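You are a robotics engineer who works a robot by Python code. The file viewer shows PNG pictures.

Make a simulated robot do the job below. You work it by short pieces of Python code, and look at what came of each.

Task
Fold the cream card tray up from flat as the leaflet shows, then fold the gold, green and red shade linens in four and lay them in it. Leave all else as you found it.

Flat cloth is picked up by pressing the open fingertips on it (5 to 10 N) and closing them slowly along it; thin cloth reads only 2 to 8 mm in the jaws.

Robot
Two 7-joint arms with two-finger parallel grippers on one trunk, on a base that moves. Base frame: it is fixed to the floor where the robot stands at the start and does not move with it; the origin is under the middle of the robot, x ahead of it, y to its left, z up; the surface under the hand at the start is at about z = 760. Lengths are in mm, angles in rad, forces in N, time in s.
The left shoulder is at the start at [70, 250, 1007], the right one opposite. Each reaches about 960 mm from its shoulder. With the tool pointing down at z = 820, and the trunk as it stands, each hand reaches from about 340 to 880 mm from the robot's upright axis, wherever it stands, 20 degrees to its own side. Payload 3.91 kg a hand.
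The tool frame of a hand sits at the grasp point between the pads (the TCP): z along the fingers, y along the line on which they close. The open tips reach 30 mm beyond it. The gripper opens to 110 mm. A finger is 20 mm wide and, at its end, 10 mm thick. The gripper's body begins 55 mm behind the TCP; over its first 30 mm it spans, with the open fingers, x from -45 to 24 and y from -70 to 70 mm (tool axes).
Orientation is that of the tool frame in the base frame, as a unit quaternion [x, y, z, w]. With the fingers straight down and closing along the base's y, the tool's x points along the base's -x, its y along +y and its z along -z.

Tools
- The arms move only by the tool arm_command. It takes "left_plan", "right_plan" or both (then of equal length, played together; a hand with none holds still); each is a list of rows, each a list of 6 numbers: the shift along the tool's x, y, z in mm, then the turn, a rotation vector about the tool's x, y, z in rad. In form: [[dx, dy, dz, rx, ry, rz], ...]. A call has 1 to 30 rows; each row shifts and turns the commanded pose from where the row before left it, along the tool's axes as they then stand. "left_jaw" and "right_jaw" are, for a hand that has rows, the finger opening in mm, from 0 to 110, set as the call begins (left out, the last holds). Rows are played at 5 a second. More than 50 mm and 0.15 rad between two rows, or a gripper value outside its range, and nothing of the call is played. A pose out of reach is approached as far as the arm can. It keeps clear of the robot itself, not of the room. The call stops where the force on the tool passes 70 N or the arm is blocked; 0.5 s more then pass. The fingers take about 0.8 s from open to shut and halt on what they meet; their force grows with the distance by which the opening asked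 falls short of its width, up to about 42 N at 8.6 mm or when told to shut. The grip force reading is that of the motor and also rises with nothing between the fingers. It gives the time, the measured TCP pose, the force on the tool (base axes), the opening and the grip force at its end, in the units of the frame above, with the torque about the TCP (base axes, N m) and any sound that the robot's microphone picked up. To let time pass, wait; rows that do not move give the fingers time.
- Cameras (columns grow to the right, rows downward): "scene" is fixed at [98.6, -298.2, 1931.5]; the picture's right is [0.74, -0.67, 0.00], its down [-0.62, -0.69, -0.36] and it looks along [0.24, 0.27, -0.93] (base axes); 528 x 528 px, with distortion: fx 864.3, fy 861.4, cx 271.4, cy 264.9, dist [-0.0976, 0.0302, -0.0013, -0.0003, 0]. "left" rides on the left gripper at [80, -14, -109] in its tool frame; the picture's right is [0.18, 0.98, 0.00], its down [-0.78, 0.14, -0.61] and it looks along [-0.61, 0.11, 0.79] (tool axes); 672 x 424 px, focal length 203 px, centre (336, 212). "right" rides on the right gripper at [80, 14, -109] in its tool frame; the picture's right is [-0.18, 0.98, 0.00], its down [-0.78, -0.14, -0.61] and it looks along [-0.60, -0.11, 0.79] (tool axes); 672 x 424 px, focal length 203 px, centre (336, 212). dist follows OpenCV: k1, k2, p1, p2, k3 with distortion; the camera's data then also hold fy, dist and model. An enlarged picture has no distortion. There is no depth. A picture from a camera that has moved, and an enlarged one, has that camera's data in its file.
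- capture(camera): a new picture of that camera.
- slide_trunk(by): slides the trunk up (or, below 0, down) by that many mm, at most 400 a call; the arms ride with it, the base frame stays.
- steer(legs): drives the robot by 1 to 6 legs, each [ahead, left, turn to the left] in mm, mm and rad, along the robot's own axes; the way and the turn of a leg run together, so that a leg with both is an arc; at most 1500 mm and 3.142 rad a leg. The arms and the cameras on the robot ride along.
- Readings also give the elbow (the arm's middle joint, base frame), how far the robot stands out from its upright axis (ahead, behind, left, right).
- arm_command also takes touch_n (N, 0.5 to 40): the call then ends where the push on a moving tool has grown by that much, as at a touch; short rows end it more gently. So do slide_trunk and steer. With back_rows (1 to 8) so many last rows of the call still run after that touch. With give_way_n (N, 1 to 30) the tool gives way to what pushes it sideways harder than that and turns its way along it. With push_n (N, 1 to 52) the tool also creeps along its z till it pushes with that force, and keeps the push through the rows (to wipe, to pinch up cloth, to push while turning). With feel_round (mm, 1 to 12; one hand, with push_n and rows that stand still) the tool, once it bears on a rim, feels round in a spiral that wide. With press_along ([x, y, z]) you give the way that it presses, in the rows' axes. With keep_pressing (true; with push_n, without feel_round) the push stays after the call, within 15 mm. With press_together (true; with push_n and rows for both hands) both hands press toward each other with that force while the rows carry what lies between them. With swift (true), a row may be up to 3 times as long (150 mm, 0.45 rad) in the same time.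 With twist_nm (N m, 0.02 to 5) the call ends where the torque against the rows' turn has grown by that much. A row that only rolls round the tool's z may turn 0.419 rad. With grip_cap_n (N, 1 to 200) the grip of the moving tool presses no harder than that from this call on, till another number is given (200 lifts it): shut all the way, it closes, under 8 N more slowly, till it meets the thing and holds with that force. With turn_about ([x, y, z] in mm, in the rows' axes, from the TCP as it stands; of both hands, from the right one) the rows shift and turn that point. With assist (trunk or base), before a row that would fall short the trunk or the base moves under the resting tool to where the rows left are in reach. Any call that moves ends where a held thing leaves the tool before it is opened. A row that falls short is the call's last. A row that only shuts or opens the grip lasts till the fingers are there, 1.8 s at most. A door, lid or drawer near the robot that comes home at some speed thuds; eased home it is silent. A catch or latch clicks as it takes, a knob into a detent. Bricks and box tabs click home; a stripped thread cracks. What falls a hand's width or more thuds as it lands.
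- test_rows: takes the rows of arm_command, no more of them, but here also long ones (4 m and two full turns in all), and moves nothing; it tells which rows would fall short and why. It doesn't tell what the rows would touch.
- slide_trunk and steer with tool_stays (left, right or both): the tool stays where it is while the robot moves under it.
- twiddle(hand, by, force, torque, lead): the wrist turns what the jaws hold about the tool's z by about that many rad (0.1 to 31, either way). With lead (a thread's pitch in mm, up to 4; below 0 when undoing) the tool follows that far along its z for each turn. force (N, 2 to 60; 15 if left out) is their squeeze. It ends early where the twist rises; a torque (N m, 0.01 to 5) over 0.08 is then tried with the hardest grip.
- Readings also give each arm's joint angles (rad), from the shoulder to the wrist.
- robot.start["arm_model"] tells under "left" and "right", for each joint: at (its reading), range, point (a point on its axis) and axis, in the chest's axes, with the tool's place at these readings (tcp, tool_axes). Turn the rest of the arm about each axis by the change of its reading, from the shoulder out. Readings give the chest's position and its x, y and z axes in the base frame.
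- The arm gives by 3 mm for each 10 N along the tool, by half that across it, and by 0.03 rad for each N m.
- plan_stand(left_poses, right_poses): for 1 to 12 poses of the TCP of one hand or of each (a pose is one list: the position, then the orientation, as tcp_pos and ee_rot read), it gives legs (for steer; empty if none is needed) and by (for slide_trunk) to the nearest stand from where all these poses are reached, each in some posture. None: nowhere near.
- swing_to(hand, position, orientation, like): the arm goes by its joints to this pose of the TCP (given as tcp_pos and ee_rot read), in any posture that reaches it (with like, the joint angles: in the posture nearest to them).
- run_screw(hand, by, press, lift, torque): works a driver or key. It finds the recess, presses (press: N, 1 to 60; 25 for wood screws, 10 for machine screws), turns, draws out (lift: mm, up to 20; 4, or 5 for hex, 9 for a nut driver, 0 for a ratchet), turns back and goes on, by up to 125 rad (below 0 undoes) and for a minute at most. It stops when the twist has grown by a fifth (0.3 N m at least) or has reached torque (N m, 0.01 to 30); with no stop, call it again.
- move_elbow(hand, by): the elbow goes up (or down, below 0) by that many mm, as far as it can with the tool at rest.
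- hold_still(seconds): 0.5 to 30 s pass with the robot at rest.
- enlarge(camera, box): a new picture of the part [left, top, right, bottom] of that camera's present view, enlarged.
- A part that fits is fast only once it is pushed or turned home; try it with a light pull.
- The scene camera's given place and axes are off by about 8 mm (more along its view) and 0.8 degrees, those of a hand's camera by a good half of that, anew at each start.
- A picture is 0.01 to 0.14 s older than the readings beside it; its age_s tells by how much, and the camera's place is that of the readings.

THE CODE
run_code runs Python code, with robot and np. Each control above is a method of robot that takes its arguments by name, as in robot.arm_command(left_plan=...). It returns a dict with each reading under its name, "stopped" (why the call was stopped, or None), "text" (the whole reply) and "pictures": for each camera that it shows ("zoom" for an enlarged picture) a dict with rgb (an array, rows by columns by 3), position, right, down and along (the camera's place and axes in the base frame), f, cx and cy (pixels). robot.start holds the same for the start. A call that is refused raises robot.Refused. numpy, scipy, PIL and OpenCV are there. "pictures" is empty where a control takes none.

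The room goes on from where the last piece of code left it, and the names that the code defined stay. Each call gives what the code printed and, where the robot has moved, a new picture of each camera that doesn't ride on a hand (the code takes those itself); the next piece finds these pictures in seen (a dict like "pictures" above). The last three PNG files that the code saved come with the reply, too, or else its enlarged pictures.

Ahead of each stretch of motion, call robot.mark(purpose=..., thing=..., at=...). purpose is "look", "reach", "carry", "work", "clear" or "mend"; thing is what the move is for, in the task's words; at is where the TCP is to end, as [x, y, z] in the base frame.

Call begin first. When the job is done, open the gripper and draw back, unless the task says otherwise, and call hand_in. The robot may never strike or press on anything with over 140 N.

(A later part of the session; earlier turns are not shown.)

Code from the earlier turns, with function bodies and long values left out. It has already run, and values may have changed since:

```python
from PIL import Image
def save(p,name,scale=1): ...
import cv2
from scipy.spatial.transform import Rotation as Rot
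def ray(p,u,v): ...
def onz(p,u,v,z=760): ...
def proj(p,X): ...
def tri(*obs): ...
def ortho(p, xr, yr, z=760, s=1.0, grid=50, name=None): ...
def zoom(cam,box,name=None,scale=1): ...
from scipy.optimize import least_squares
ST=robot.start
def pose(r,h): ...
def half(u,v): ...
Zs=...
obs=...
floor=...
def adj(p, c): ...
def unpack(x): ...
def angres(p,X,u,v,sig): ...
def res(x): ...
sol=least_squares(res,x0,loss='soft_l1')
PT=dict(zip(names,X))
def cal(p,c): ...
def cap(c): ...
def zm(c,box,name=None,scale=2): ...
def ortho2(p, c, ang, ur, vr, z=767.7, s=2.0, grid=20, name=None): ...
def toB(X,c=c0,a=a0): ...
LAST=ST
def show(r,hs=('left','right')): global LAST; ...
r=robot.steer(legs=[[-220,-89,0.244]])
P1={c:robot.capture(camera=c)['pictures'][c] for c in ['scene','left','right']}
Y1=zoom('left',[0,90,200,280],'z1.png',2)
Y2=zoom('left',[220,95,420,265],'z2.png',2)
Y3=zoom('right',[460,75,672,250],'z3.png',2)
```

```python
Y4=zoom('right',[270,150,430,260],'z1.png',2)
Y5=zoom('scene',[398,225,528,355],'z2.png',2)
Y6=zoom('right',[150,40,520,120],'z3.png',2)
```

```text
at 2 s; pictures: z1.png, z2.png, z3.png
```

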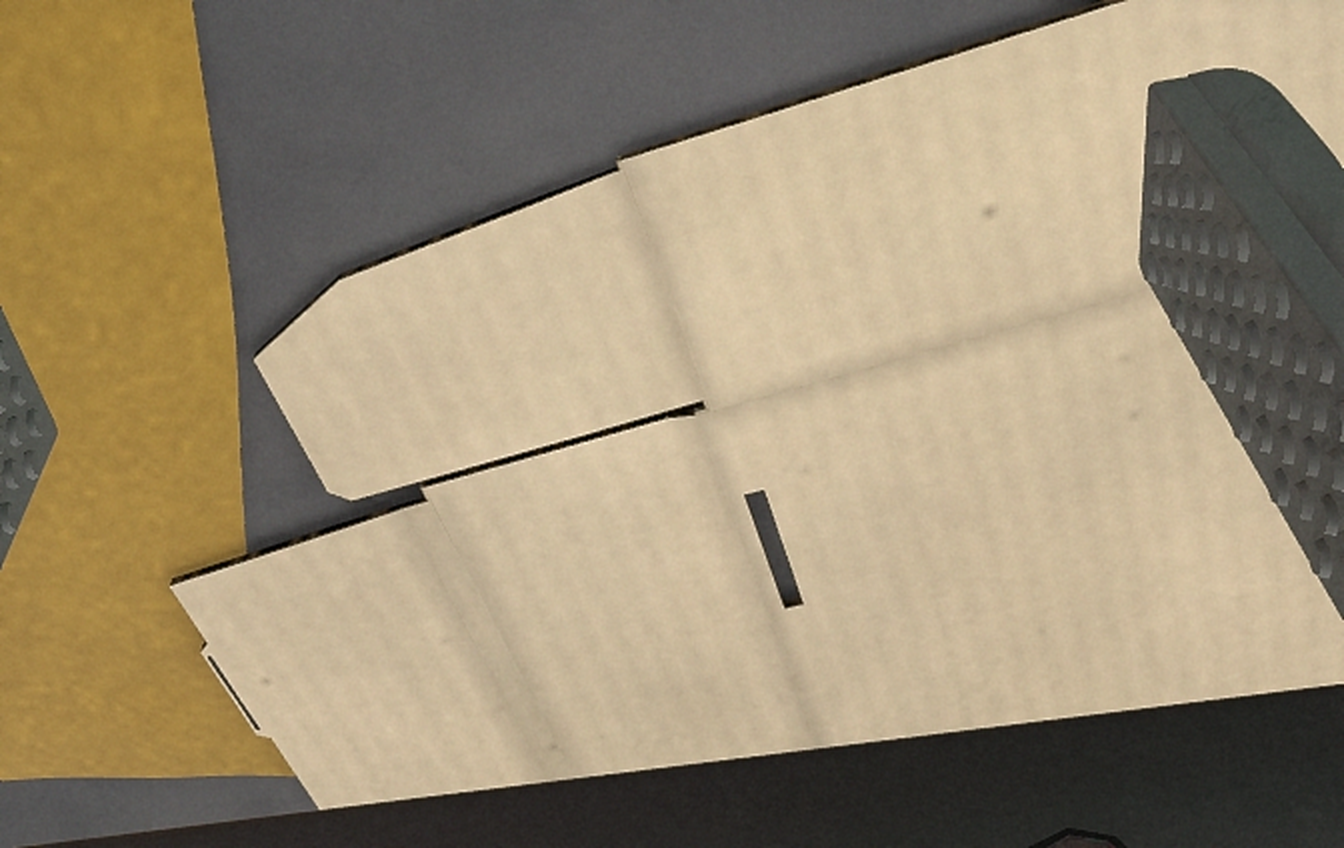

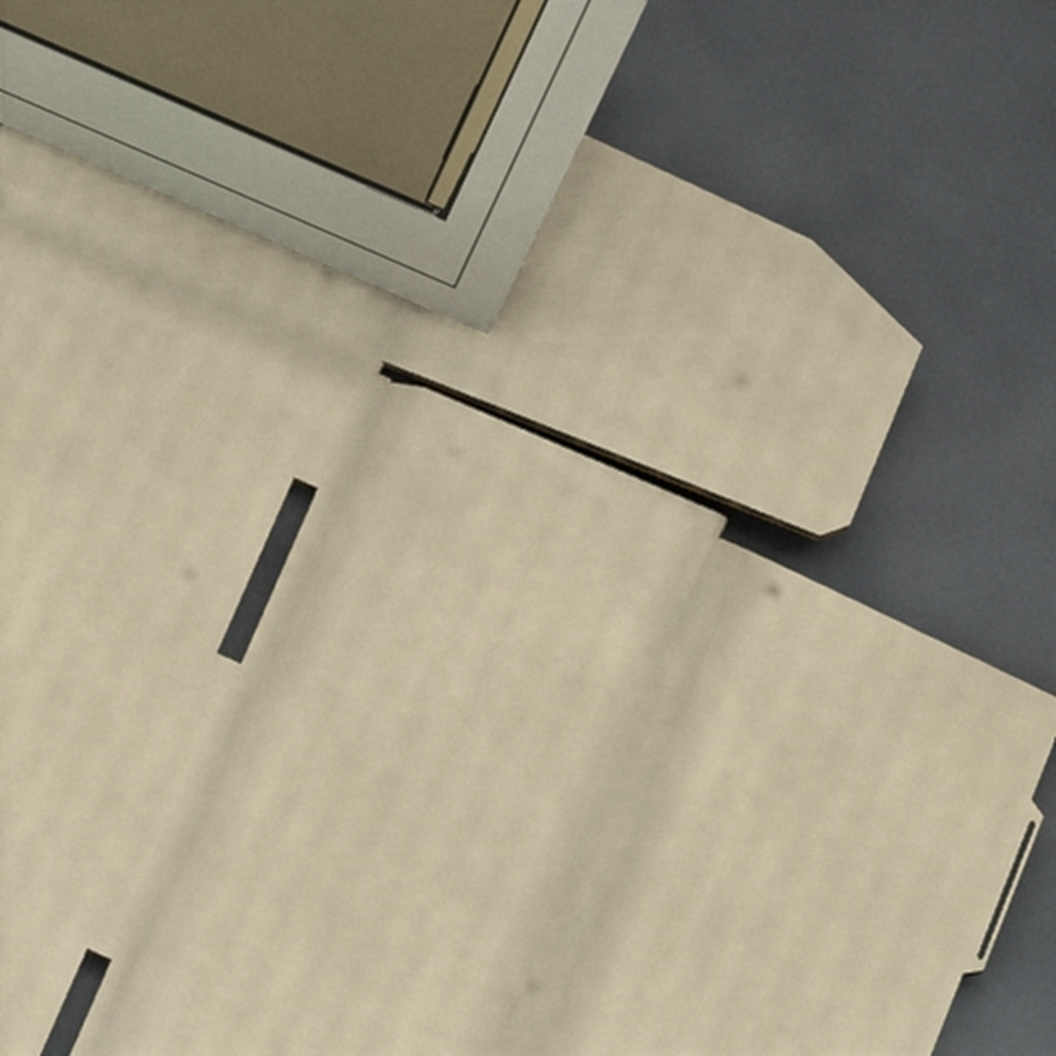

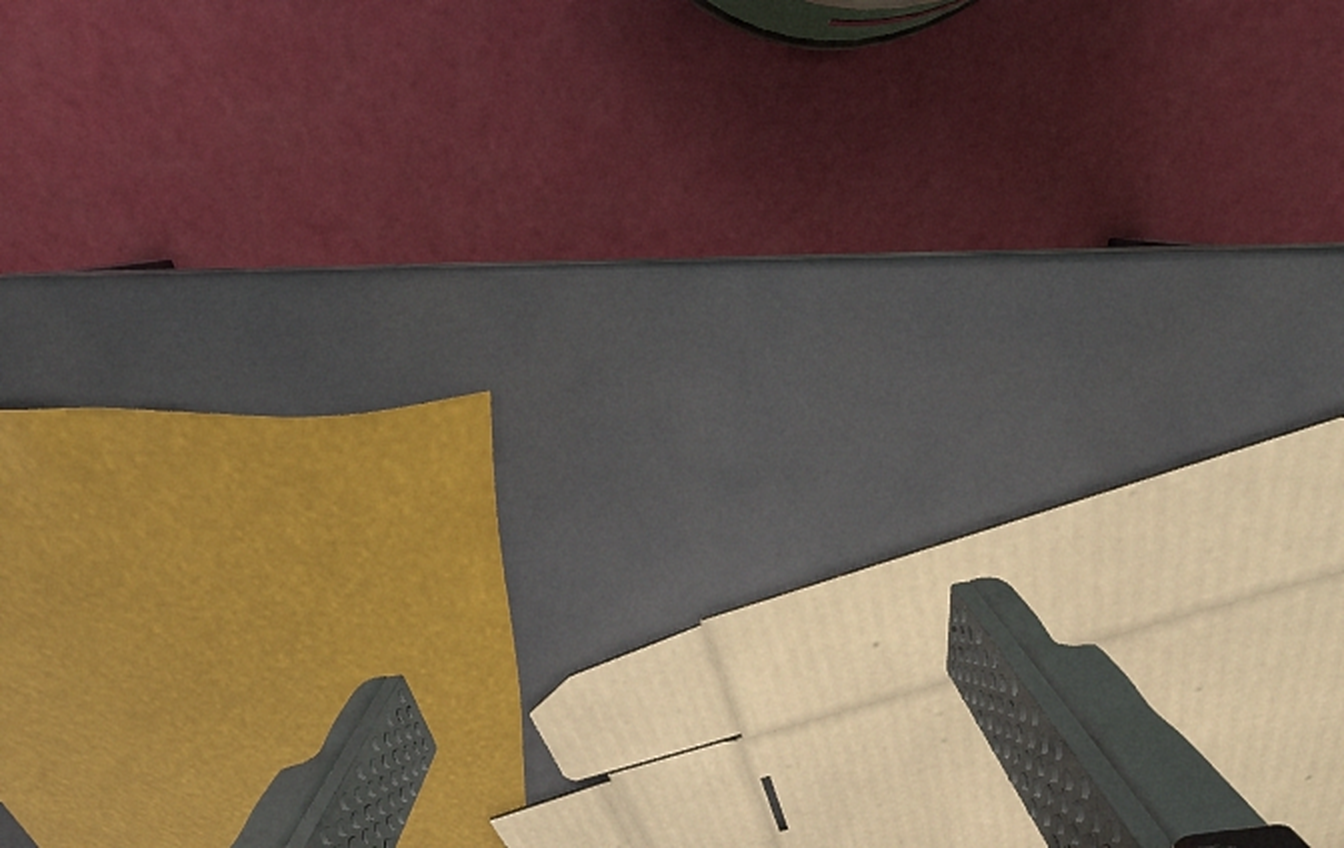

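```python
Zs.update({'Y1':(Y1,'left'),'Y2':(Y2,'left'),'Y3':(Y3,'right'),'Y4':(Y4,'right'),'Y5':(Y5,'scene')})
add={
'LF_of':[('Y2',469,752),('Y3',625,745)],'LF_if':[('Y2',457,752),('Y3',614,748)],'LF_in':[('Y2',441,679),('Y3',634,677)],'LF_on':[('Y2',453,678),('Y3',647,674)],
'LN_of':[('Z1',726,794),('Y2',421,528),('Y3',688,536)],'LN_if':[('Z1',743,800),('Y2',407,528),('Y3',673,540)],'LN_on':[('Z1',651,934),('Y2',398,421),('Y3',718,435)],
'spk1':[('Y2',357,653),('Y3',560,674),('Y1',1146,606)],
'spk4':[('Z7',991,269),('Y2',117,464),('Y3',413,556),('Y1',932,437)],
'RN_on':[('Y1',281,383),('Y4',744,493)],'RN_in':[('Y1',294,384),('Y4',764,489)],'RN_if':[('Y1',380,483),('Y4',803,603)],'RN_of':[('Y1',368,482),('Y4',785,608)],
'RF_in':[('Y1',497,619),('Y5',217,653)],'RF_on':[('Y1',488,618),('Y5',241,663)],
'RF_if':[('Y1',557,686),('Y5',294,478),('Z5',538,610)],'RF_of':[('Y1',549,686),('Y5',318,487),('Z5',526,613)],
'nRF':[('Y5',384,361)],'nRN':[('Y1',201,297),('Y4',702,401)],
'nLN':[('Z7',555,280),('Y2',386,326),('Y3',750,348)],
'iLN':[('Z1',73,762),('Y2',887,366),('Y3',1325,215)],
'iLF':[('Y2',841,793),('Y3',1037,691)],
'oLN':[('Z1',322,908),('Y2',638,337),('Y3',1025,277)],
'eLN1':[('Z7',223,128),('Y2',701,332),('Y3',1108,247)],
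'eLN3':[('Z7',117,283),('Y2',714,167),('Y3',1210,72)],
'eLN4':[('Z7',191,376),('Y2',607,113),('Y3',1104,59)],
'wLN':[('Z7',429,518),('Y2',333,77),('Y3',813,126)],
'wRN':[('Y4',617,161)],'eRN3':[('Y4',254,358)],'eRN4':[('Y4',340,278)],'eRN1':[('Y4',351,500)],'iRN':[('Y4',171,585)],'sRN':[('Y4',427,501)],
'iRF':[('Y1',238,715)],'eRF1':[('Y5',820,535),('Y1',372,740)],'eRF2':[('Y5',850,524),('Y1',368,746)],
'eRF3':[('Y5',922,346),('Y1',433,804),('Z3',729,781)],'eRF4':[('Y5',813,240),('Z3',791,774)],
'lfBL':[('Y3',974,747)],'lfFL':[('Y3',962,768)],'lfFR':[('Y1',579,770)],'lfBR':[('Y5',488,332),('Y1',563,755),('Z5',594,759)],
}
for n,v in add.items(): obs.setdefault(n,[]).extend(v)
obs['wRN']=[o for o in obs['wRN'] if o[0]!='R']
floor+=['LN_of','LN_if','LN_on','spk4','RF_if','RF_of','nLN']
names=list(obs)
X0=np.array([PT[n] if n in PT else onz(Zs[obs[n][0][0]][0],*half(*obs[n][0][1:]),z=767) for n in names])
sol=least_squares(res,np.concatenate([sol.x[:32],X0.ravel()]),loss='soft_l1')
C,off,zf,sc,ft,X=unpack(sol.x)
print(sol.cost,len(sol.fun),np.abs(sol.fun).max())
for k in C: print(k,np.degrees(C[k][:3]),C[k][3:],off[k])
print(zf,sc,ft)
PT=dict(zip(names,X)); CAL={k:v.copy() for k,v in C.items()}
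c0=(PT['nLF']+PT['nRN']+PT['nLN']+PT['nRF'])/4; d=PT['nLF']-PT['nRF']+PT['nLN']-PT['nRN']; a0=np.arctan2(-d[0],d[1]); print(c0,np.degrees(a0))
for n in names: print(n,toB(PT[n],c0,a0),round(PT[n][2]-zf,1),end='; ')
```

```text
47.541821356027164 453 2.4346340125938224
scene [-0.05 -0.9  -0.33] [-3.21 -2.68 -4.68] [0. 0. 0.]
left [ 0.25 -0.34  0.13] [ 1.78 -3.61 -1.56] [1.14 0.35 0.12]
right [-0.14  0.1   0.07] [-0.48 -0.43  3.73] [-0.88 -1.26 -1.61]
766.550090825408 [ 24.93 -66.06  45.74  25.1 ] [ 9.67 56.7  29.98]
[424.47 -30.31 766.35] 22.992445380521033
LF_of [138.44  66.89] 0.1; LF_if [134.12  66.94] 0.0; LF_in [134.19  30.39] -0.0; LF_on [138.57  30.31] -0.0; spk1 [108.57  19.64] 0.2; spk2 [84.1  66.04] 0.2; spk3 [-24.36 -22.51] 0.0; RN_on [-138.19  -66.87] -0.2; RN_in [-133.84  -66.84] 0.0; RN_if [-133.97  -30.23] 0.0; RN_of [-138.24  -30.07] -0.0; RF_in [-134.09   30.1 ] 0.2; RF_on [-138.47   30.19] -0.1; nLF [140.03  94.6 ] -0.2; nRN [-140.11  -94.53] -0.4; nRF [-140.49   94.53] -0.1; iLF [273.36  85.68] 0.2; oLF [207.03  93.36] -1.6; eLF1 [222.46  94.4 ] -0.1; eLF2 [227.53  99.46] -3.5; spkI [227.71  32.46] -0.4; iRN [-273.23  -85.91] 1.0; iRF [-273.83   85.44] 0.8; sRN [-206.47  -89.45] 0.8; sRF [-207.88   88.89] -0.3; eRN1 [-222.55  -95.2 ] 0.8; eRN2 [-226.25  -99.15] 1.9; eRN3 [-226.58 -136.56] -0.3; eRN4 [-201.44 -148.08] -0.9; wRN [-140.02 -153.93] -1.9; eRF1 [-222.56   94.53] 5.1; eRF2 [-226.6    98.55] 5.7; lfBL [262.89 110.57] 0.6; lfFL [254.06 113.61] 7.2; lfFR [-146.73  110.15] 7.2; lfA [-139.58  116.77] 18.9; lfB [ -3.94 161.78] 94.1; lfC [ -3.16 117.85] 18.9; lfD [-139.96  160.86] 93.8; lfE [-146.94  176.25] 121.1; LN_of [138.53 -30.4 ] 0.0; LN_if [134.4  -30.16] -0.0; LN_on [138.74 -66.89] 0.0; spk4 [ 55.44 -51.44] 0.0; RF_if [-134.21   66.43] 0.2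; RF_of [-138.58   66.73] 0.0; nLN [140.57 -94.6 ] -0.1; iLN [273.32 -85.52] -0.7; oLN [206.84 -92.08] -1.3; eLN1 [223.12 -94.59] -0.2; eLN3 [ 226.8  -136.19] -0.4; eLN4 [ 202.13 -147.67] -1.1; wLN [ 140.53 -154.01] -1.0; eRF3 [-226.59  136.24] 5.4; eRF4 [-201.73  147.13] 5.6; lfBR [-155.29  106.91] 1.9;
at 2 s; pictures: none, as the robot has not moved
```

```python
from scipy.spatial.transform import Slerp
ZF=766.5
def Rz(a): return Rot.from_rotvec([0,0,a]).as_matrix()
RD=np.array([[-1,0,0],[0,1,0],[0,0,-1.]])
def Rdown(yaw): return Rz(yaw)@RD      # yaw 0: camera toward -x, closing along y
def tilt(R,axis,ang): 
    axis=np.asarray(axis,float); return Rot.from_rotvec(axis/np.linalg.norm(axis)*ang).as_matrix()@R
class Frame:
    def __init__(s,c,a,z=None):
        s.c=np.array([c[0],c[1],ZF if z is None else z],float); s.a=a
        s.u=np.array([-np.sin(a),np.cos(a),0]); s.v=np.array([np.cos(a),np.sin(a),0]); s.w=np.array([0,0,1.])
    def P(s,u,v,w=0): return s.c+u*s.u+v*s.v+w*s.w
    def inv(s,X): D=np.asarray(X)-s.c; return np.array([D@s.u,D@s.v,D[2]])
CMD={h:pose(LAST,h) for h in ['left','right']}
def sync(h): CMD[h]=pose(LAST,h)
def rows_of(start,poses):
    p,R=start; out=[]
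    for q,Q in poses:
        out.append([float(x) for x in list(R.T@(q-p))+list(Rot.from_matrix(R.T@Q).as_rotvec())]); p,R=q,Q
    return out
def chaikin(P,Q,n=3,rad=40):
    # round the corners of a polyline, rad mm at most
    if len(P)<3: return P,Q
    P2=[P[0]];Q2=[Q[0]]
    for i in range(1,len(P)-1):
        la=np.linalg.norm(P[i]-P[i-1]); lb=np.linalg.norm(P[i+1]-P[i])
        fa=min(0.5,rad/max(la,1e-6)); fb=min(0.5,rad/max(lb,1e-6))
        A=P[i]+(P[i-1]-P[i])*fa; B=P[i]+(P[i+1]-P[i])*fb
        RA=slerp(Q[i],Q[i-1],fa); RB=slerp(Q[i],Q[i+1],fb)
        for t in np.linspace(0,1,7):
            P2.append((1-t)**2*A+2*t*(1-t)*P[i]+t*t*B); Q2.append(slerp(slerp(RA,Q[i],t),slerp(Q[i],RB,t),t))
    P2.append(P[-1]);Q2.append(Q[-1]); return P2,Q2
def slerp(A,B,t): return A@Rot.from_rotvec(t*Rot.from_matrix(A.T@B).as_rotvec()).as_matrix()
def path(start,wps,step=35,astep=0.13,n=None,rad=40,ease=True):
    P=[np.array(start[0],float)]+[np.array(w[0],float) for w in wps]; Q=[start[1]]+[w[1] for w in wps]
    if rad>0: P,Q=chaikin(P,Q,rad=rad)
    c=[max(np.linalg.norm(P[i+1]-P[i])/step,np.linalg.norm(Rot.from_matrix(Q[i].T@Q[i+1]).as_rotvec())/astep,1e-9) for i in range(len(P)-1)]
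    s=np.concatenate([[0],np.cumsum(c)])
    nmin=int(np.ceil(s[-1]+(1.0 if ease else 0)-1e-6)); N=max(nmin,1) if n is None else max(n,nmin)
    w=np.ones(N)
    if ease and N>=3: w[0]=0.55; w[-1]=0.45
    ts=np.cumsum(w)/w.sum()*s[-1]; out=[]
    for t in ts:
        i=min(np.searchsorted(s,t-1e-9,side='left')-1,len(c)-1); i=max(i,0); f=min((t-s[i])/c[i],1)
        out.append((P[i]+(P[i+1]-P[i])*f,slerp(Q[i],Q[i+1],f)))
    return out
def play(L=None,R=None,lj=None,rj=None,test=False,quiet=False,**kw):
    seq={'left':L,'right':R}; seq={h:v for h,v in seq.items() if v}
    N=max(len(v) for v in seq.values())
    for h in seq: seq[h]=list(seq[h])+[seq[h][-1]]*(N-len(seq[h]))
    if test:
        a={h+'_plan':rows_of(CMD[h],v[::int(np.ceil(N/30))][:29]+([v[-1]] if N>30 else v[29:30])) for h,v in seq.items()}
        t=robot.test_rows(**a); print(t['text']); return t
    nc=int(np.ceil(N/30)); per=int(np.ceil(N/nc))
    for k in range(0,N,per):
        a={h+'_plan':rows_of(CMD[h],v[k:k+per]) for h,v in seq.items()}
        if k==0:
            if lj is not None: a['left_jaw']=float(lj)
            if rj is not None: a['right_jaw']=float(rj)
        r=robot.arm_command(**a,**kw)
        global LAST; LAST=r
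        for h,v in seq.items():
            CMD[h]=v[k:k+per][-1]
        if r['stopped']: break
    if not quiet: show(r,tuple(seq))
    for h in seq:
        p,Q=pose(r,h); e=p-CMD[h][0]; ea=np.linalg.norm(Rot.from_matrix(Q.T@CMD[h][1]).as_rotvec())
        if not quiet: print('  err',h,e,round(ea,4))
        if r['stopped']: sync(h)
    return r
def go(L=None,R=None,lj=None,rj=None,step=35,astep=0.13,rad=40,n=None,ease=True,**kw):
    W={'left':L,'right':R}; W={h:v for h,v in W.items() if v}
    N=max(len(path(CMD[h],v,step,astep,n,rad,ease)) for h,v in W.items())
    S={h:path(CMD[h],v,step,astep,N,rad,ease) for h,v in W.items()}
    return play(S.get('left'),S.get('right'),lj,rj,**kw)
B0=Frame(c0,a0)
B1=Frame(B0.P(75,-90),np.radians(18)); print(B1.c)
Rh=Rdown(B0.a)
RLv=Rdown(B1.a-np.pi/2)   # left: camera toward +u, closing along v
print(RLv[:,0],B1.u,RLv[:,1],B1.v)
Rn=tilt(RLv,B1.u,-np.radians(15)); print(Rn[:,2]@B1.v)
wL=[(B1.P(110,-125,105),Rn)]; wR=[(B0.P(-60,-10,85),Rh),(B0.P(-55,0,41),Rh)]
go(L=wL,R=wR,test=True)
```

```text
[312.32   3.57 766.5 ]
[-0.31  0.95  0.  ] [-0.31  0.95  0.  ] [0.95 0.31 0.  ] [0.95 0.31 0.  ]
0.25881904510252074
every row is in reach
at 2 s; pictures: scene
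```

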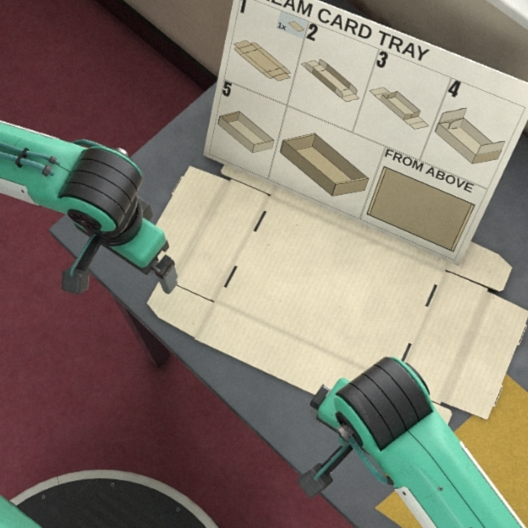

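```python
robot.mark(purpose='reach',thing='cream card tray',at=list(B0.P(-55,0,30)))
r=go(L=wL,R=wR)
r=go(R=[(B0.P(-55,0,22),Rh)],step=5,ease=False,touch_n=4)
print(r['text'][:200])
```

```text
t 5.7 stopped None
  left pos [159.0, 69.3, 871.6] F [0.1, 0.0, 0.3] T [0.0, 0.03, 0.0] w 110.0 gf 0.2 q [1.656, 0.576, -1.482, 2.377, 1.464, -1.691, 0.29]
  right pos [446.0, -80.6, 808.2] F [-0.3, -0.1, -0.2] T [0.01, -0.02, 0.0] w 110.0 gf 0.0 q [1.602, 0.51, -1.632, 1.527, -1.539, 1.524, -2.286]
  {"left joints allow a turn about the tool's z of": [3.142, -2.793], "right joints allow a turn about the tool's z of": [5.236, -0.698]}
  err left [-0.45 -0.26  0.1 ] 0.004
  err right [0.05 0.34 0.7 ] 0.0071
t 7.1 stopped stopped in row 4 (right hand): the force on the tool changed by as much as was asked; the commanded pose now lies on the row's line, as far along as the tool got
  right pos [445.6, -80.7, 797.6] F [0.3, 0.1, 0.5] T [-0.02, -0.07, 0.05] w 110.0 gf 0.1 q [1.588, 0.51, -1.639, 1.529, -1.553, 1.511, -2.285]
  {"right joints allow a turn about the tool's z of": [5.236, -0.698], 'stopped in row 4 (right hand)': "the force on the tool changed by as much as was asked; the commanded pose now lies on the row's line, as far along as the tool got"}
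  err right [-0.35  0.24  9.1 ] 0.0052
t: 7.1
left_tcp_pos: [159.0, 69.4, 871.6]
left_ee_rot: [0.581, 0.803, 0.106, 0.077]
left_ft_force: [-0.1, 0.1, 0.3]
left_wrist_torque: [-0.01, 0.0, 0.0]
left_grip_width: 110.0
left_grip_force: 0.0
lef
at 7 s; pictures: scene
```

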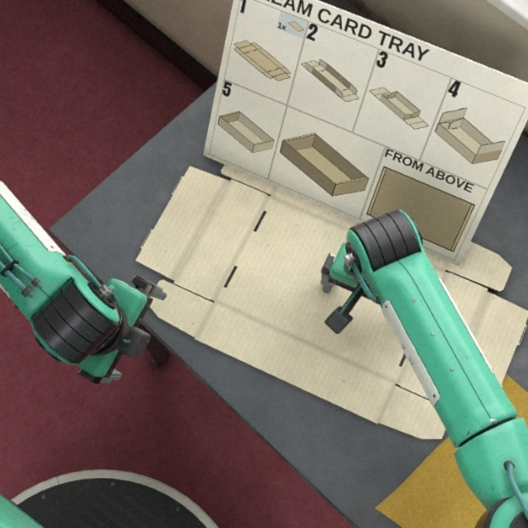

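```python
ZR=797.5
Sref=zoom('scene',[195,0,528,333])
robot.mark(purpose='carry',thing='cream card tray',at=list(B1.P(-55,0,31)))
p=B0.P(-55+26,-16); p[2]=CMD['right'][0][2]
r=go(R=[(CMD['right'][0]+[0,0,0],Rh)],n=3,push_n=10,keep_pressing=True,quiet=True) if False else None
seq=[(CMD['right'][0],Rh)]*3+path((CMD['right'][0],Rh),[(p,Rh)],step=10)
r=play(R=seq,push_n=10,keep_pressing=True); print(r['text'][-400:])
Snow=zoom('scene',[195,0,528,333])
Image.fromarray(np.hstack([Sref['rgb'],Snow['rgb'],np.abs(Sref['rgb'].astype(int)-Snow['rgb']).astype(np.uint8)])).save('z1.png')
```

```text
t 9.1 stopped None
  right pos [422.8, -65.1, 797.1] F [3.9, -2.5, 10.9] T [0.0, -0.06, -0.13] w 110.0 gf 0.1 q [1.587, 0.49, -1.637, 1.585, -1.569, 1.508, -2.201]
  {'right_still pressing with': 10, "right joints allow a turn about the tool's z of": [5.236, -0.698]}
  err right [ 1.74 -1.84 -0.5 ] 0.0123
.637, 1.585, -1.569, 1.508, -2.201]
right_elbow: [311.9, -420.0, 1011.1]
right joints allow a turn about the tool's z of: [5.236, -0.698]
trunk travel left (down, up): [-442.0, 498.0]
robot x, y, heading: [-206.4, -115.1, 0.243]
stands out: [670.0, 290.0, 520.0, 500.0]
chest position: [-204.9, -114.9, 1007.0]
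chest axes: [[0.9707, 0.2402, -0.0035], [-0.2402, 0.9707, 0.0001], [0.0034, 0.0007, 1.0]]
at 9 s; pictures: scene, z1.png
```

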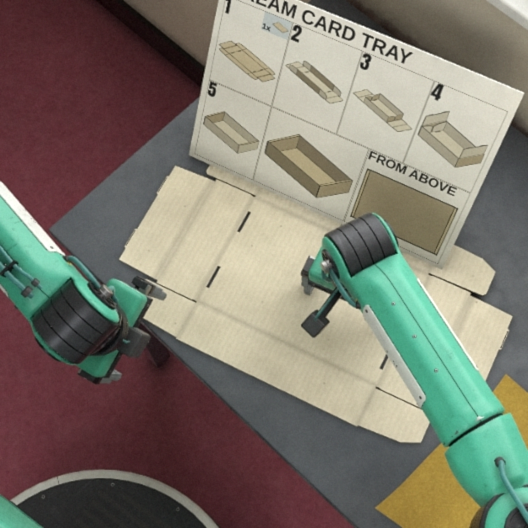

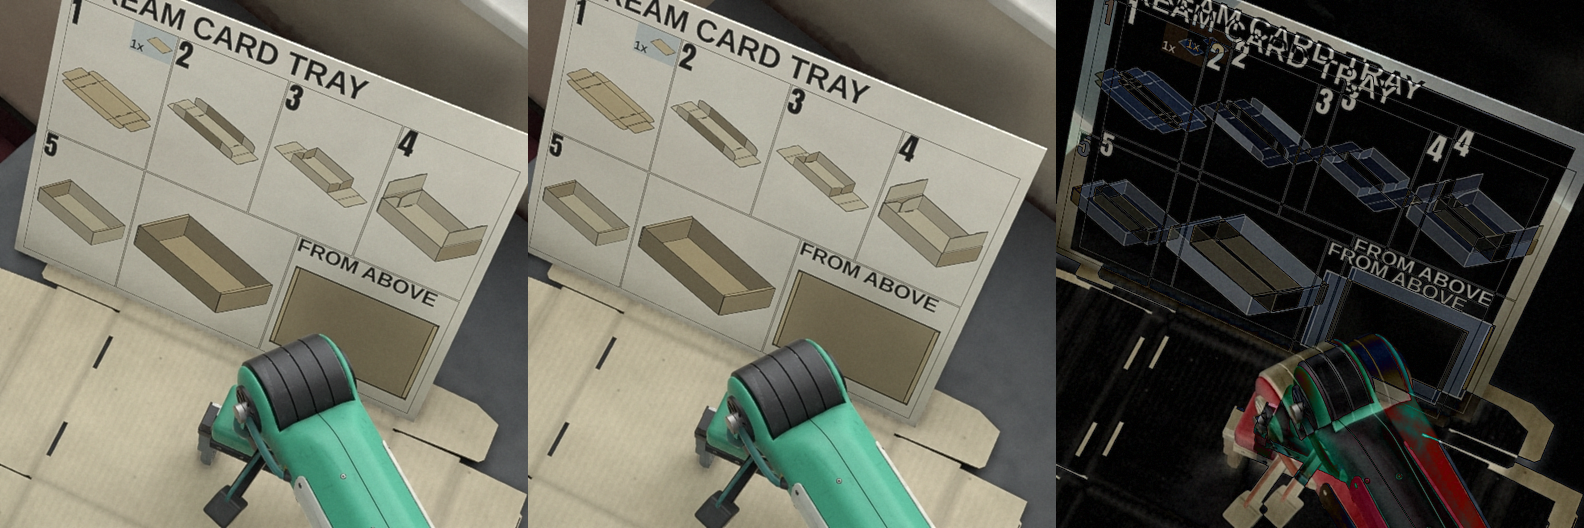

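```python
W1=zoom('scene',[110,145,270,305],'z1.png',2)
W2=zoom('scene',[385,225,515,355],'z2.png',2)
pl=robot.capture(camera='left')['pictures']['left']; pr=robot.capture(camera='right')['pictures']['right']
Image.fromarray(np.vstack([pl['rgb'],pr['rgb']])).resize((1008,1272),Image.LANCZOS).save('z3.png')
```

```text
at 9 s; pictures: z1.png, z2.png, z3.png
```

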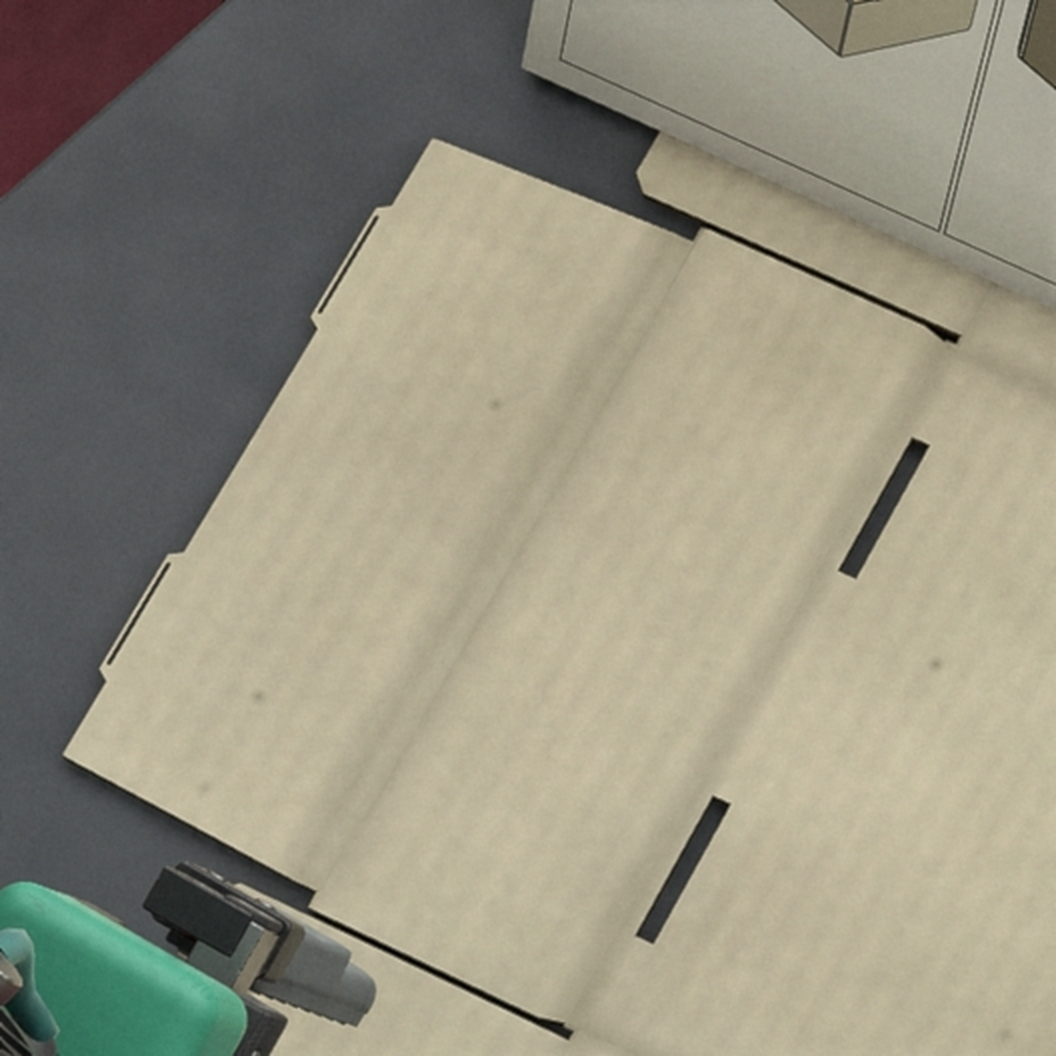

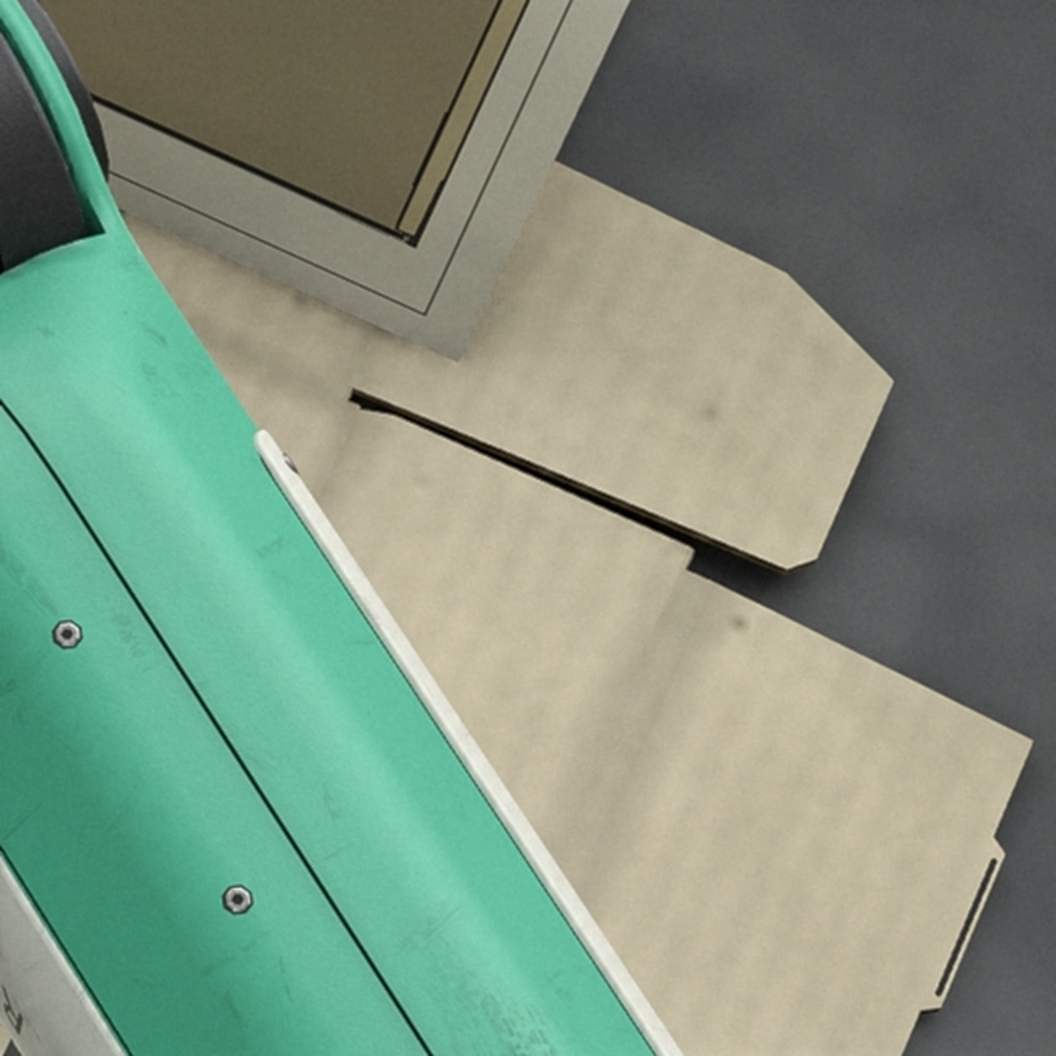

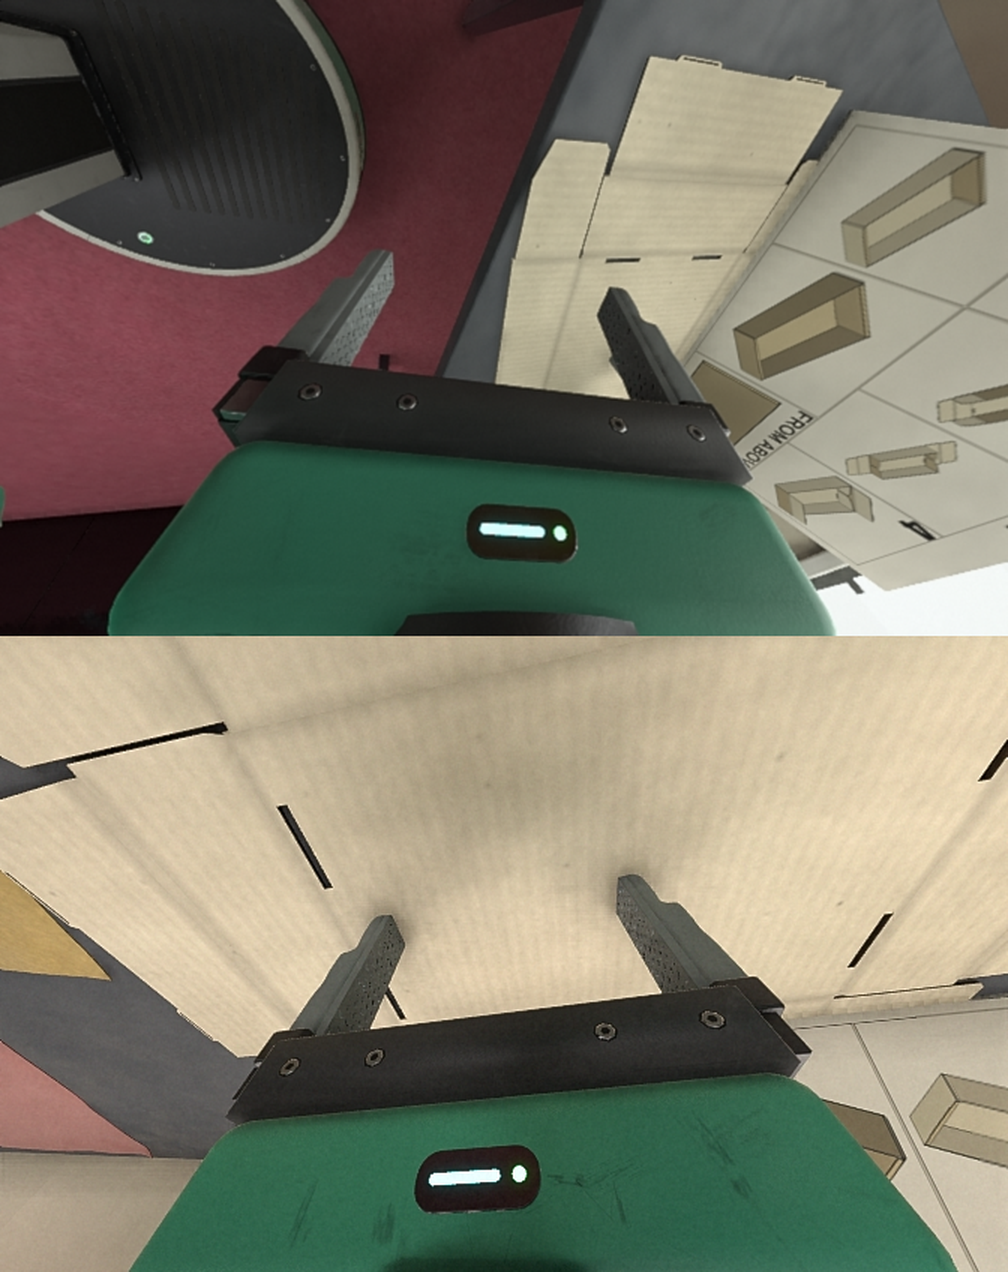

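```python
SLOTS={'LF':(136.3,48.55),'LN':(136.3,-48.55),'RF':(-136.3,48.55),'RN':(-136.3,-48.55)}
def find_slot(p,B,key,rad=14,s=4,z=None):
    u0,v0=SLOTS[key]; z=ZF if z is None else z
    im=ortho2(p,B.c,B.a,(u0-rad,u0+rad),(v0-18-rad,v0+18+rad),z=z,s=s,grid=0).astype(float).mean(2)
    if im.max()==0: return None
    bg=np.median(im); m=(im<bg*0.62).astype(np.uint8)
    n,lab,st,cen=cv2.connectedComponentsWithStats(m)
    for i in range(1,n):
        x,y,w,h,a=st[i]
        if 34<h/s<39.5 and 100<a/s/s<230 and x>0 and y>0 and x+w<m.shape[1] and y+h<m.shape[0]:
            return B.P(u0+rad-cen[i][0]/s,v0+18+rad-cen[i][1]/s)
def fit_blank(pics,B,verbose=True,z=None):
    A=[];X=[]
    for p in pics:
        for k in SLOTS:
            q=find_slot(p,B,k,z=z)
            if q is not None: A.append(SLOTS[k]);X.append(q[:2])
    if len(set(A))<2: print('too few slots',A,X); return None
    A=np.array(A);X=np.array(X)
    f=lambda x:(np.array([Frame(x[:2],x[2]).P(*a)[:2] for a in A])-X).ravel()
    s=least_squares(f,[B.c[0],B.c[1],B.a]); 
    if verbose: print('blank',s.x[:2],round(np.degrees(s.x[2]),2),'n',len(A),'res',np.abs(s.fun).max().round(2))
    return Frame(s.x[:2],s.x[2])
Bg=Frame(B0.P(25,-15),B0.a-0.015)
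B=fit_blank([cal(W1,'scene'),cap('scene')],Bg)
fit_blank([cap('right')],Bg); fit_blank([cap('left')],Bg)
for nm,Z,u,v,h in [('lfFL',W1,561,60,7.2),('lfFR',W2,426,314,7.2),('lfA',W2,416,246,18.9)]:
    print(nm,B.inv(onz(cal(Z,'scene'),*half(u,v),z=ZF+h)),B0.inv(PT[nm]))
print(B.inv(CMD['left'][0]),B.inv(CMD['right'][0]))
```

```text
blank [403.75 -14.88] 22.07 n 4 res 0.45
blank [404.18 -11.21] 21.98 n 2 res 2.31
blank [398.6  -13.14] 22.13 n 2 res 0.25
lfFL [253.14 113.35   7.2 ] [254.06 113.61   7.22]
lfFR [-147.16  110.44    7.2 ] [-146.73  110.15    7.28]
lfA [-140.53  116.67   18.9 ] [-139.58  116.77   18.91]
[ 170.05 -194.68  105.  ] [-51.34  -2.13  31.1 ]
at 9 s; pictures: none, as the robot has not moved
```

```python
def tcp_for(tip,R,y,z=30,x=0): return np.asarray(tip)-R@np.array([x,y,z])
RLv=Rdown(B.a-np.pi/2)
Rf=tilt(RLv,B.u,np.radians(3)); print(Rf[:,2]@B.v)
pf=tcp_for(B.P(110,162,126),Rf,55)
wL=[(B.P(135,-40,150),slerp(CMD['left'][1],Rf,0.6)),(pf+[0,0,8]-25*B.v,Rf),(pf,Rf)]
go(L=wL,test=True)
robot.mark(purpose='reach',thing='cream card tray',at=list(tcp_for(B.P(110,162,0),Rf,55)))
r=go(L=wL); print(r['right_ft_force'],r.get('right_still pressing with'))
r=go(L=[(tcp_for(B.P(110,162,70),Rf,55),Rf)],step=5,ease=False,touch_n=2)
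print(B.inv(pose(r,'left')[0]+pose(r,'left')[1]@[0,55,30]))
save(cap('left'),'z1.png',2)
```

```text
-0.05233595624294383
every row is in reach
t 11.6 stopped None
  left pos [462.1, 127.9, 926.2] F [-0.2, 0.0, 0.0] T [0.0, -0.02, -0.01] w 110.0 gf 0.1 q [1.688, 0.265, -1.463, 1.103, 1.648, -1.775, -0.574]
  {'right_still pressing with': 10, "left joints allow a turn about the tool's z of": [2.269, -3.491]}
  err left [-1.01  0.02  0.86] 0.0061
[2.7, -2.5, 10.1] 10
t 13.3 stopped stopped in row 6 (left hand): the force on the tool changed by as much as was asked; the commanded pose now lies on the row's line, as far along as the tool got
  left pos [462.7, 127.9, 907.6] F [-0.6, -0.4, 0.2] T [0.02, 0.0, 0.0] w 109.9 gf 0.1 q [1.662, 0.271, -1.464, 1.119, 1.627, -1.752, -0.569]
  {'right_still pressing with': 10, "left joints allow a turn about the tool's z of": [2.269, -3.491], 'stopped in row 6 (left hand)': "the force on the tool changed by as much as was asked; the commanded pose now lies on the row's line, as far along as the tool got"}
  err left [-0.41  0.02 38.26] 0.0075
[110.36 161.82 108.57]
at 13 s; pictures: scene, z1.png
```

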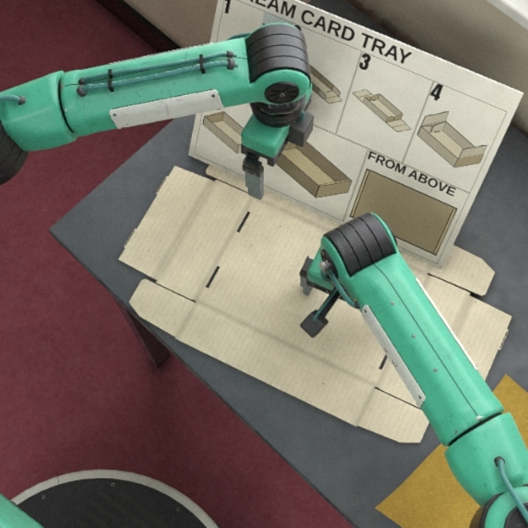

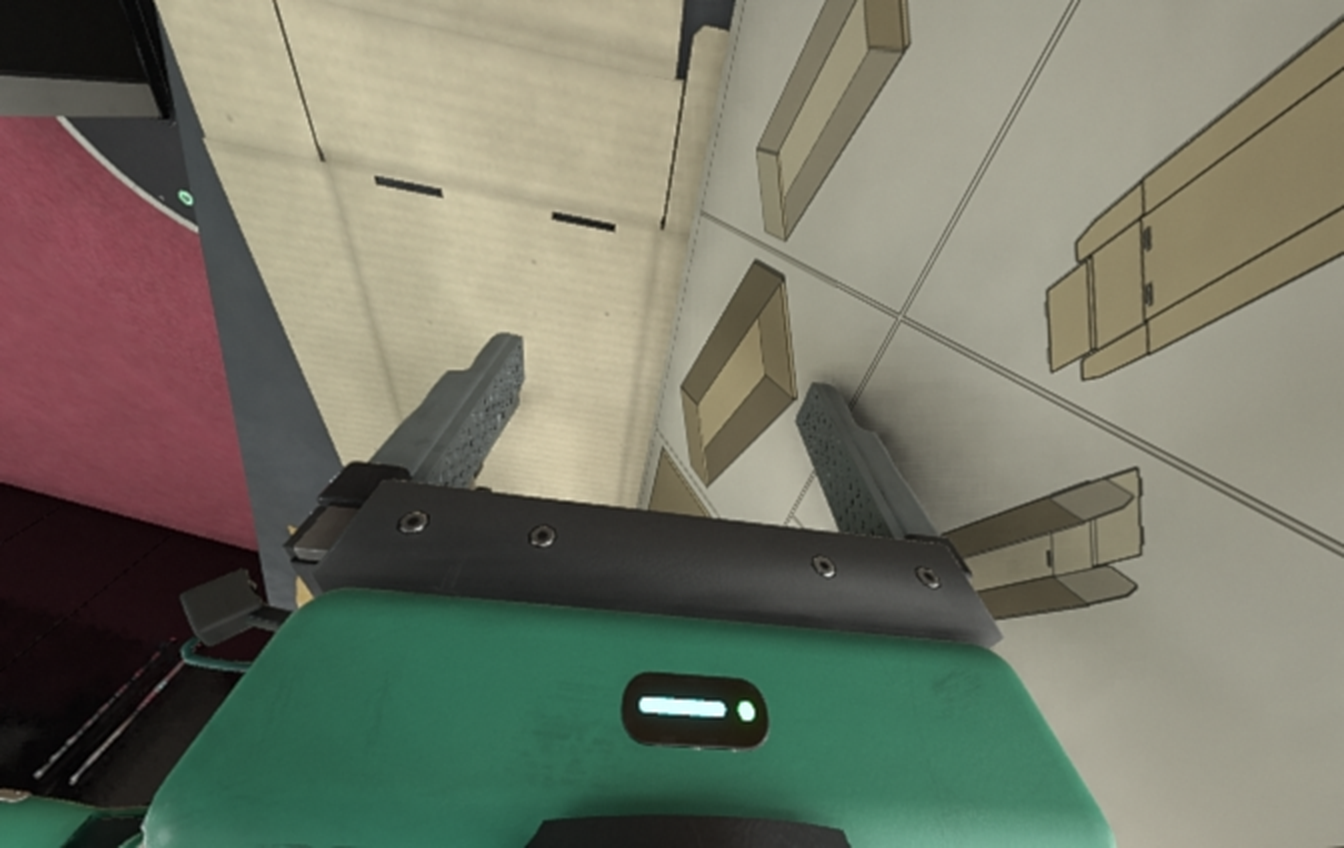

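```python
W3=zoom('scene',[385,225,515,355]); W4=zoom('scene',[110,145,270,305])
d1=np.abs(W3['rgb'].astype(int)-W2['rgb']).astype(np.uint8); d2=np.abs(W4['rgb'].astype(int)-W1['rgb']).astype(np.uint8)
Image.fromarray(np.hstack([d1,d2])*2).save('z1.png')
q=zoom('left',[300,0,430,82]); 
im=(255*(q['rgb']/255.)**0.6).astype(np.uint8); Image.fromarray(im).resize((1344,848),Image.LANCZOS).save('z2.png')
q=zoom('scene',[420,130,528,238]); im=(255*(q['rgb']/255.)**0.6).astype(np.uint8); Image.fromarray(im).resize((1056,1056),Image.LANCZOS).save('z3.png')
```

```text
at 13 s; pictures: z1.png, z2.png, z3.png
```

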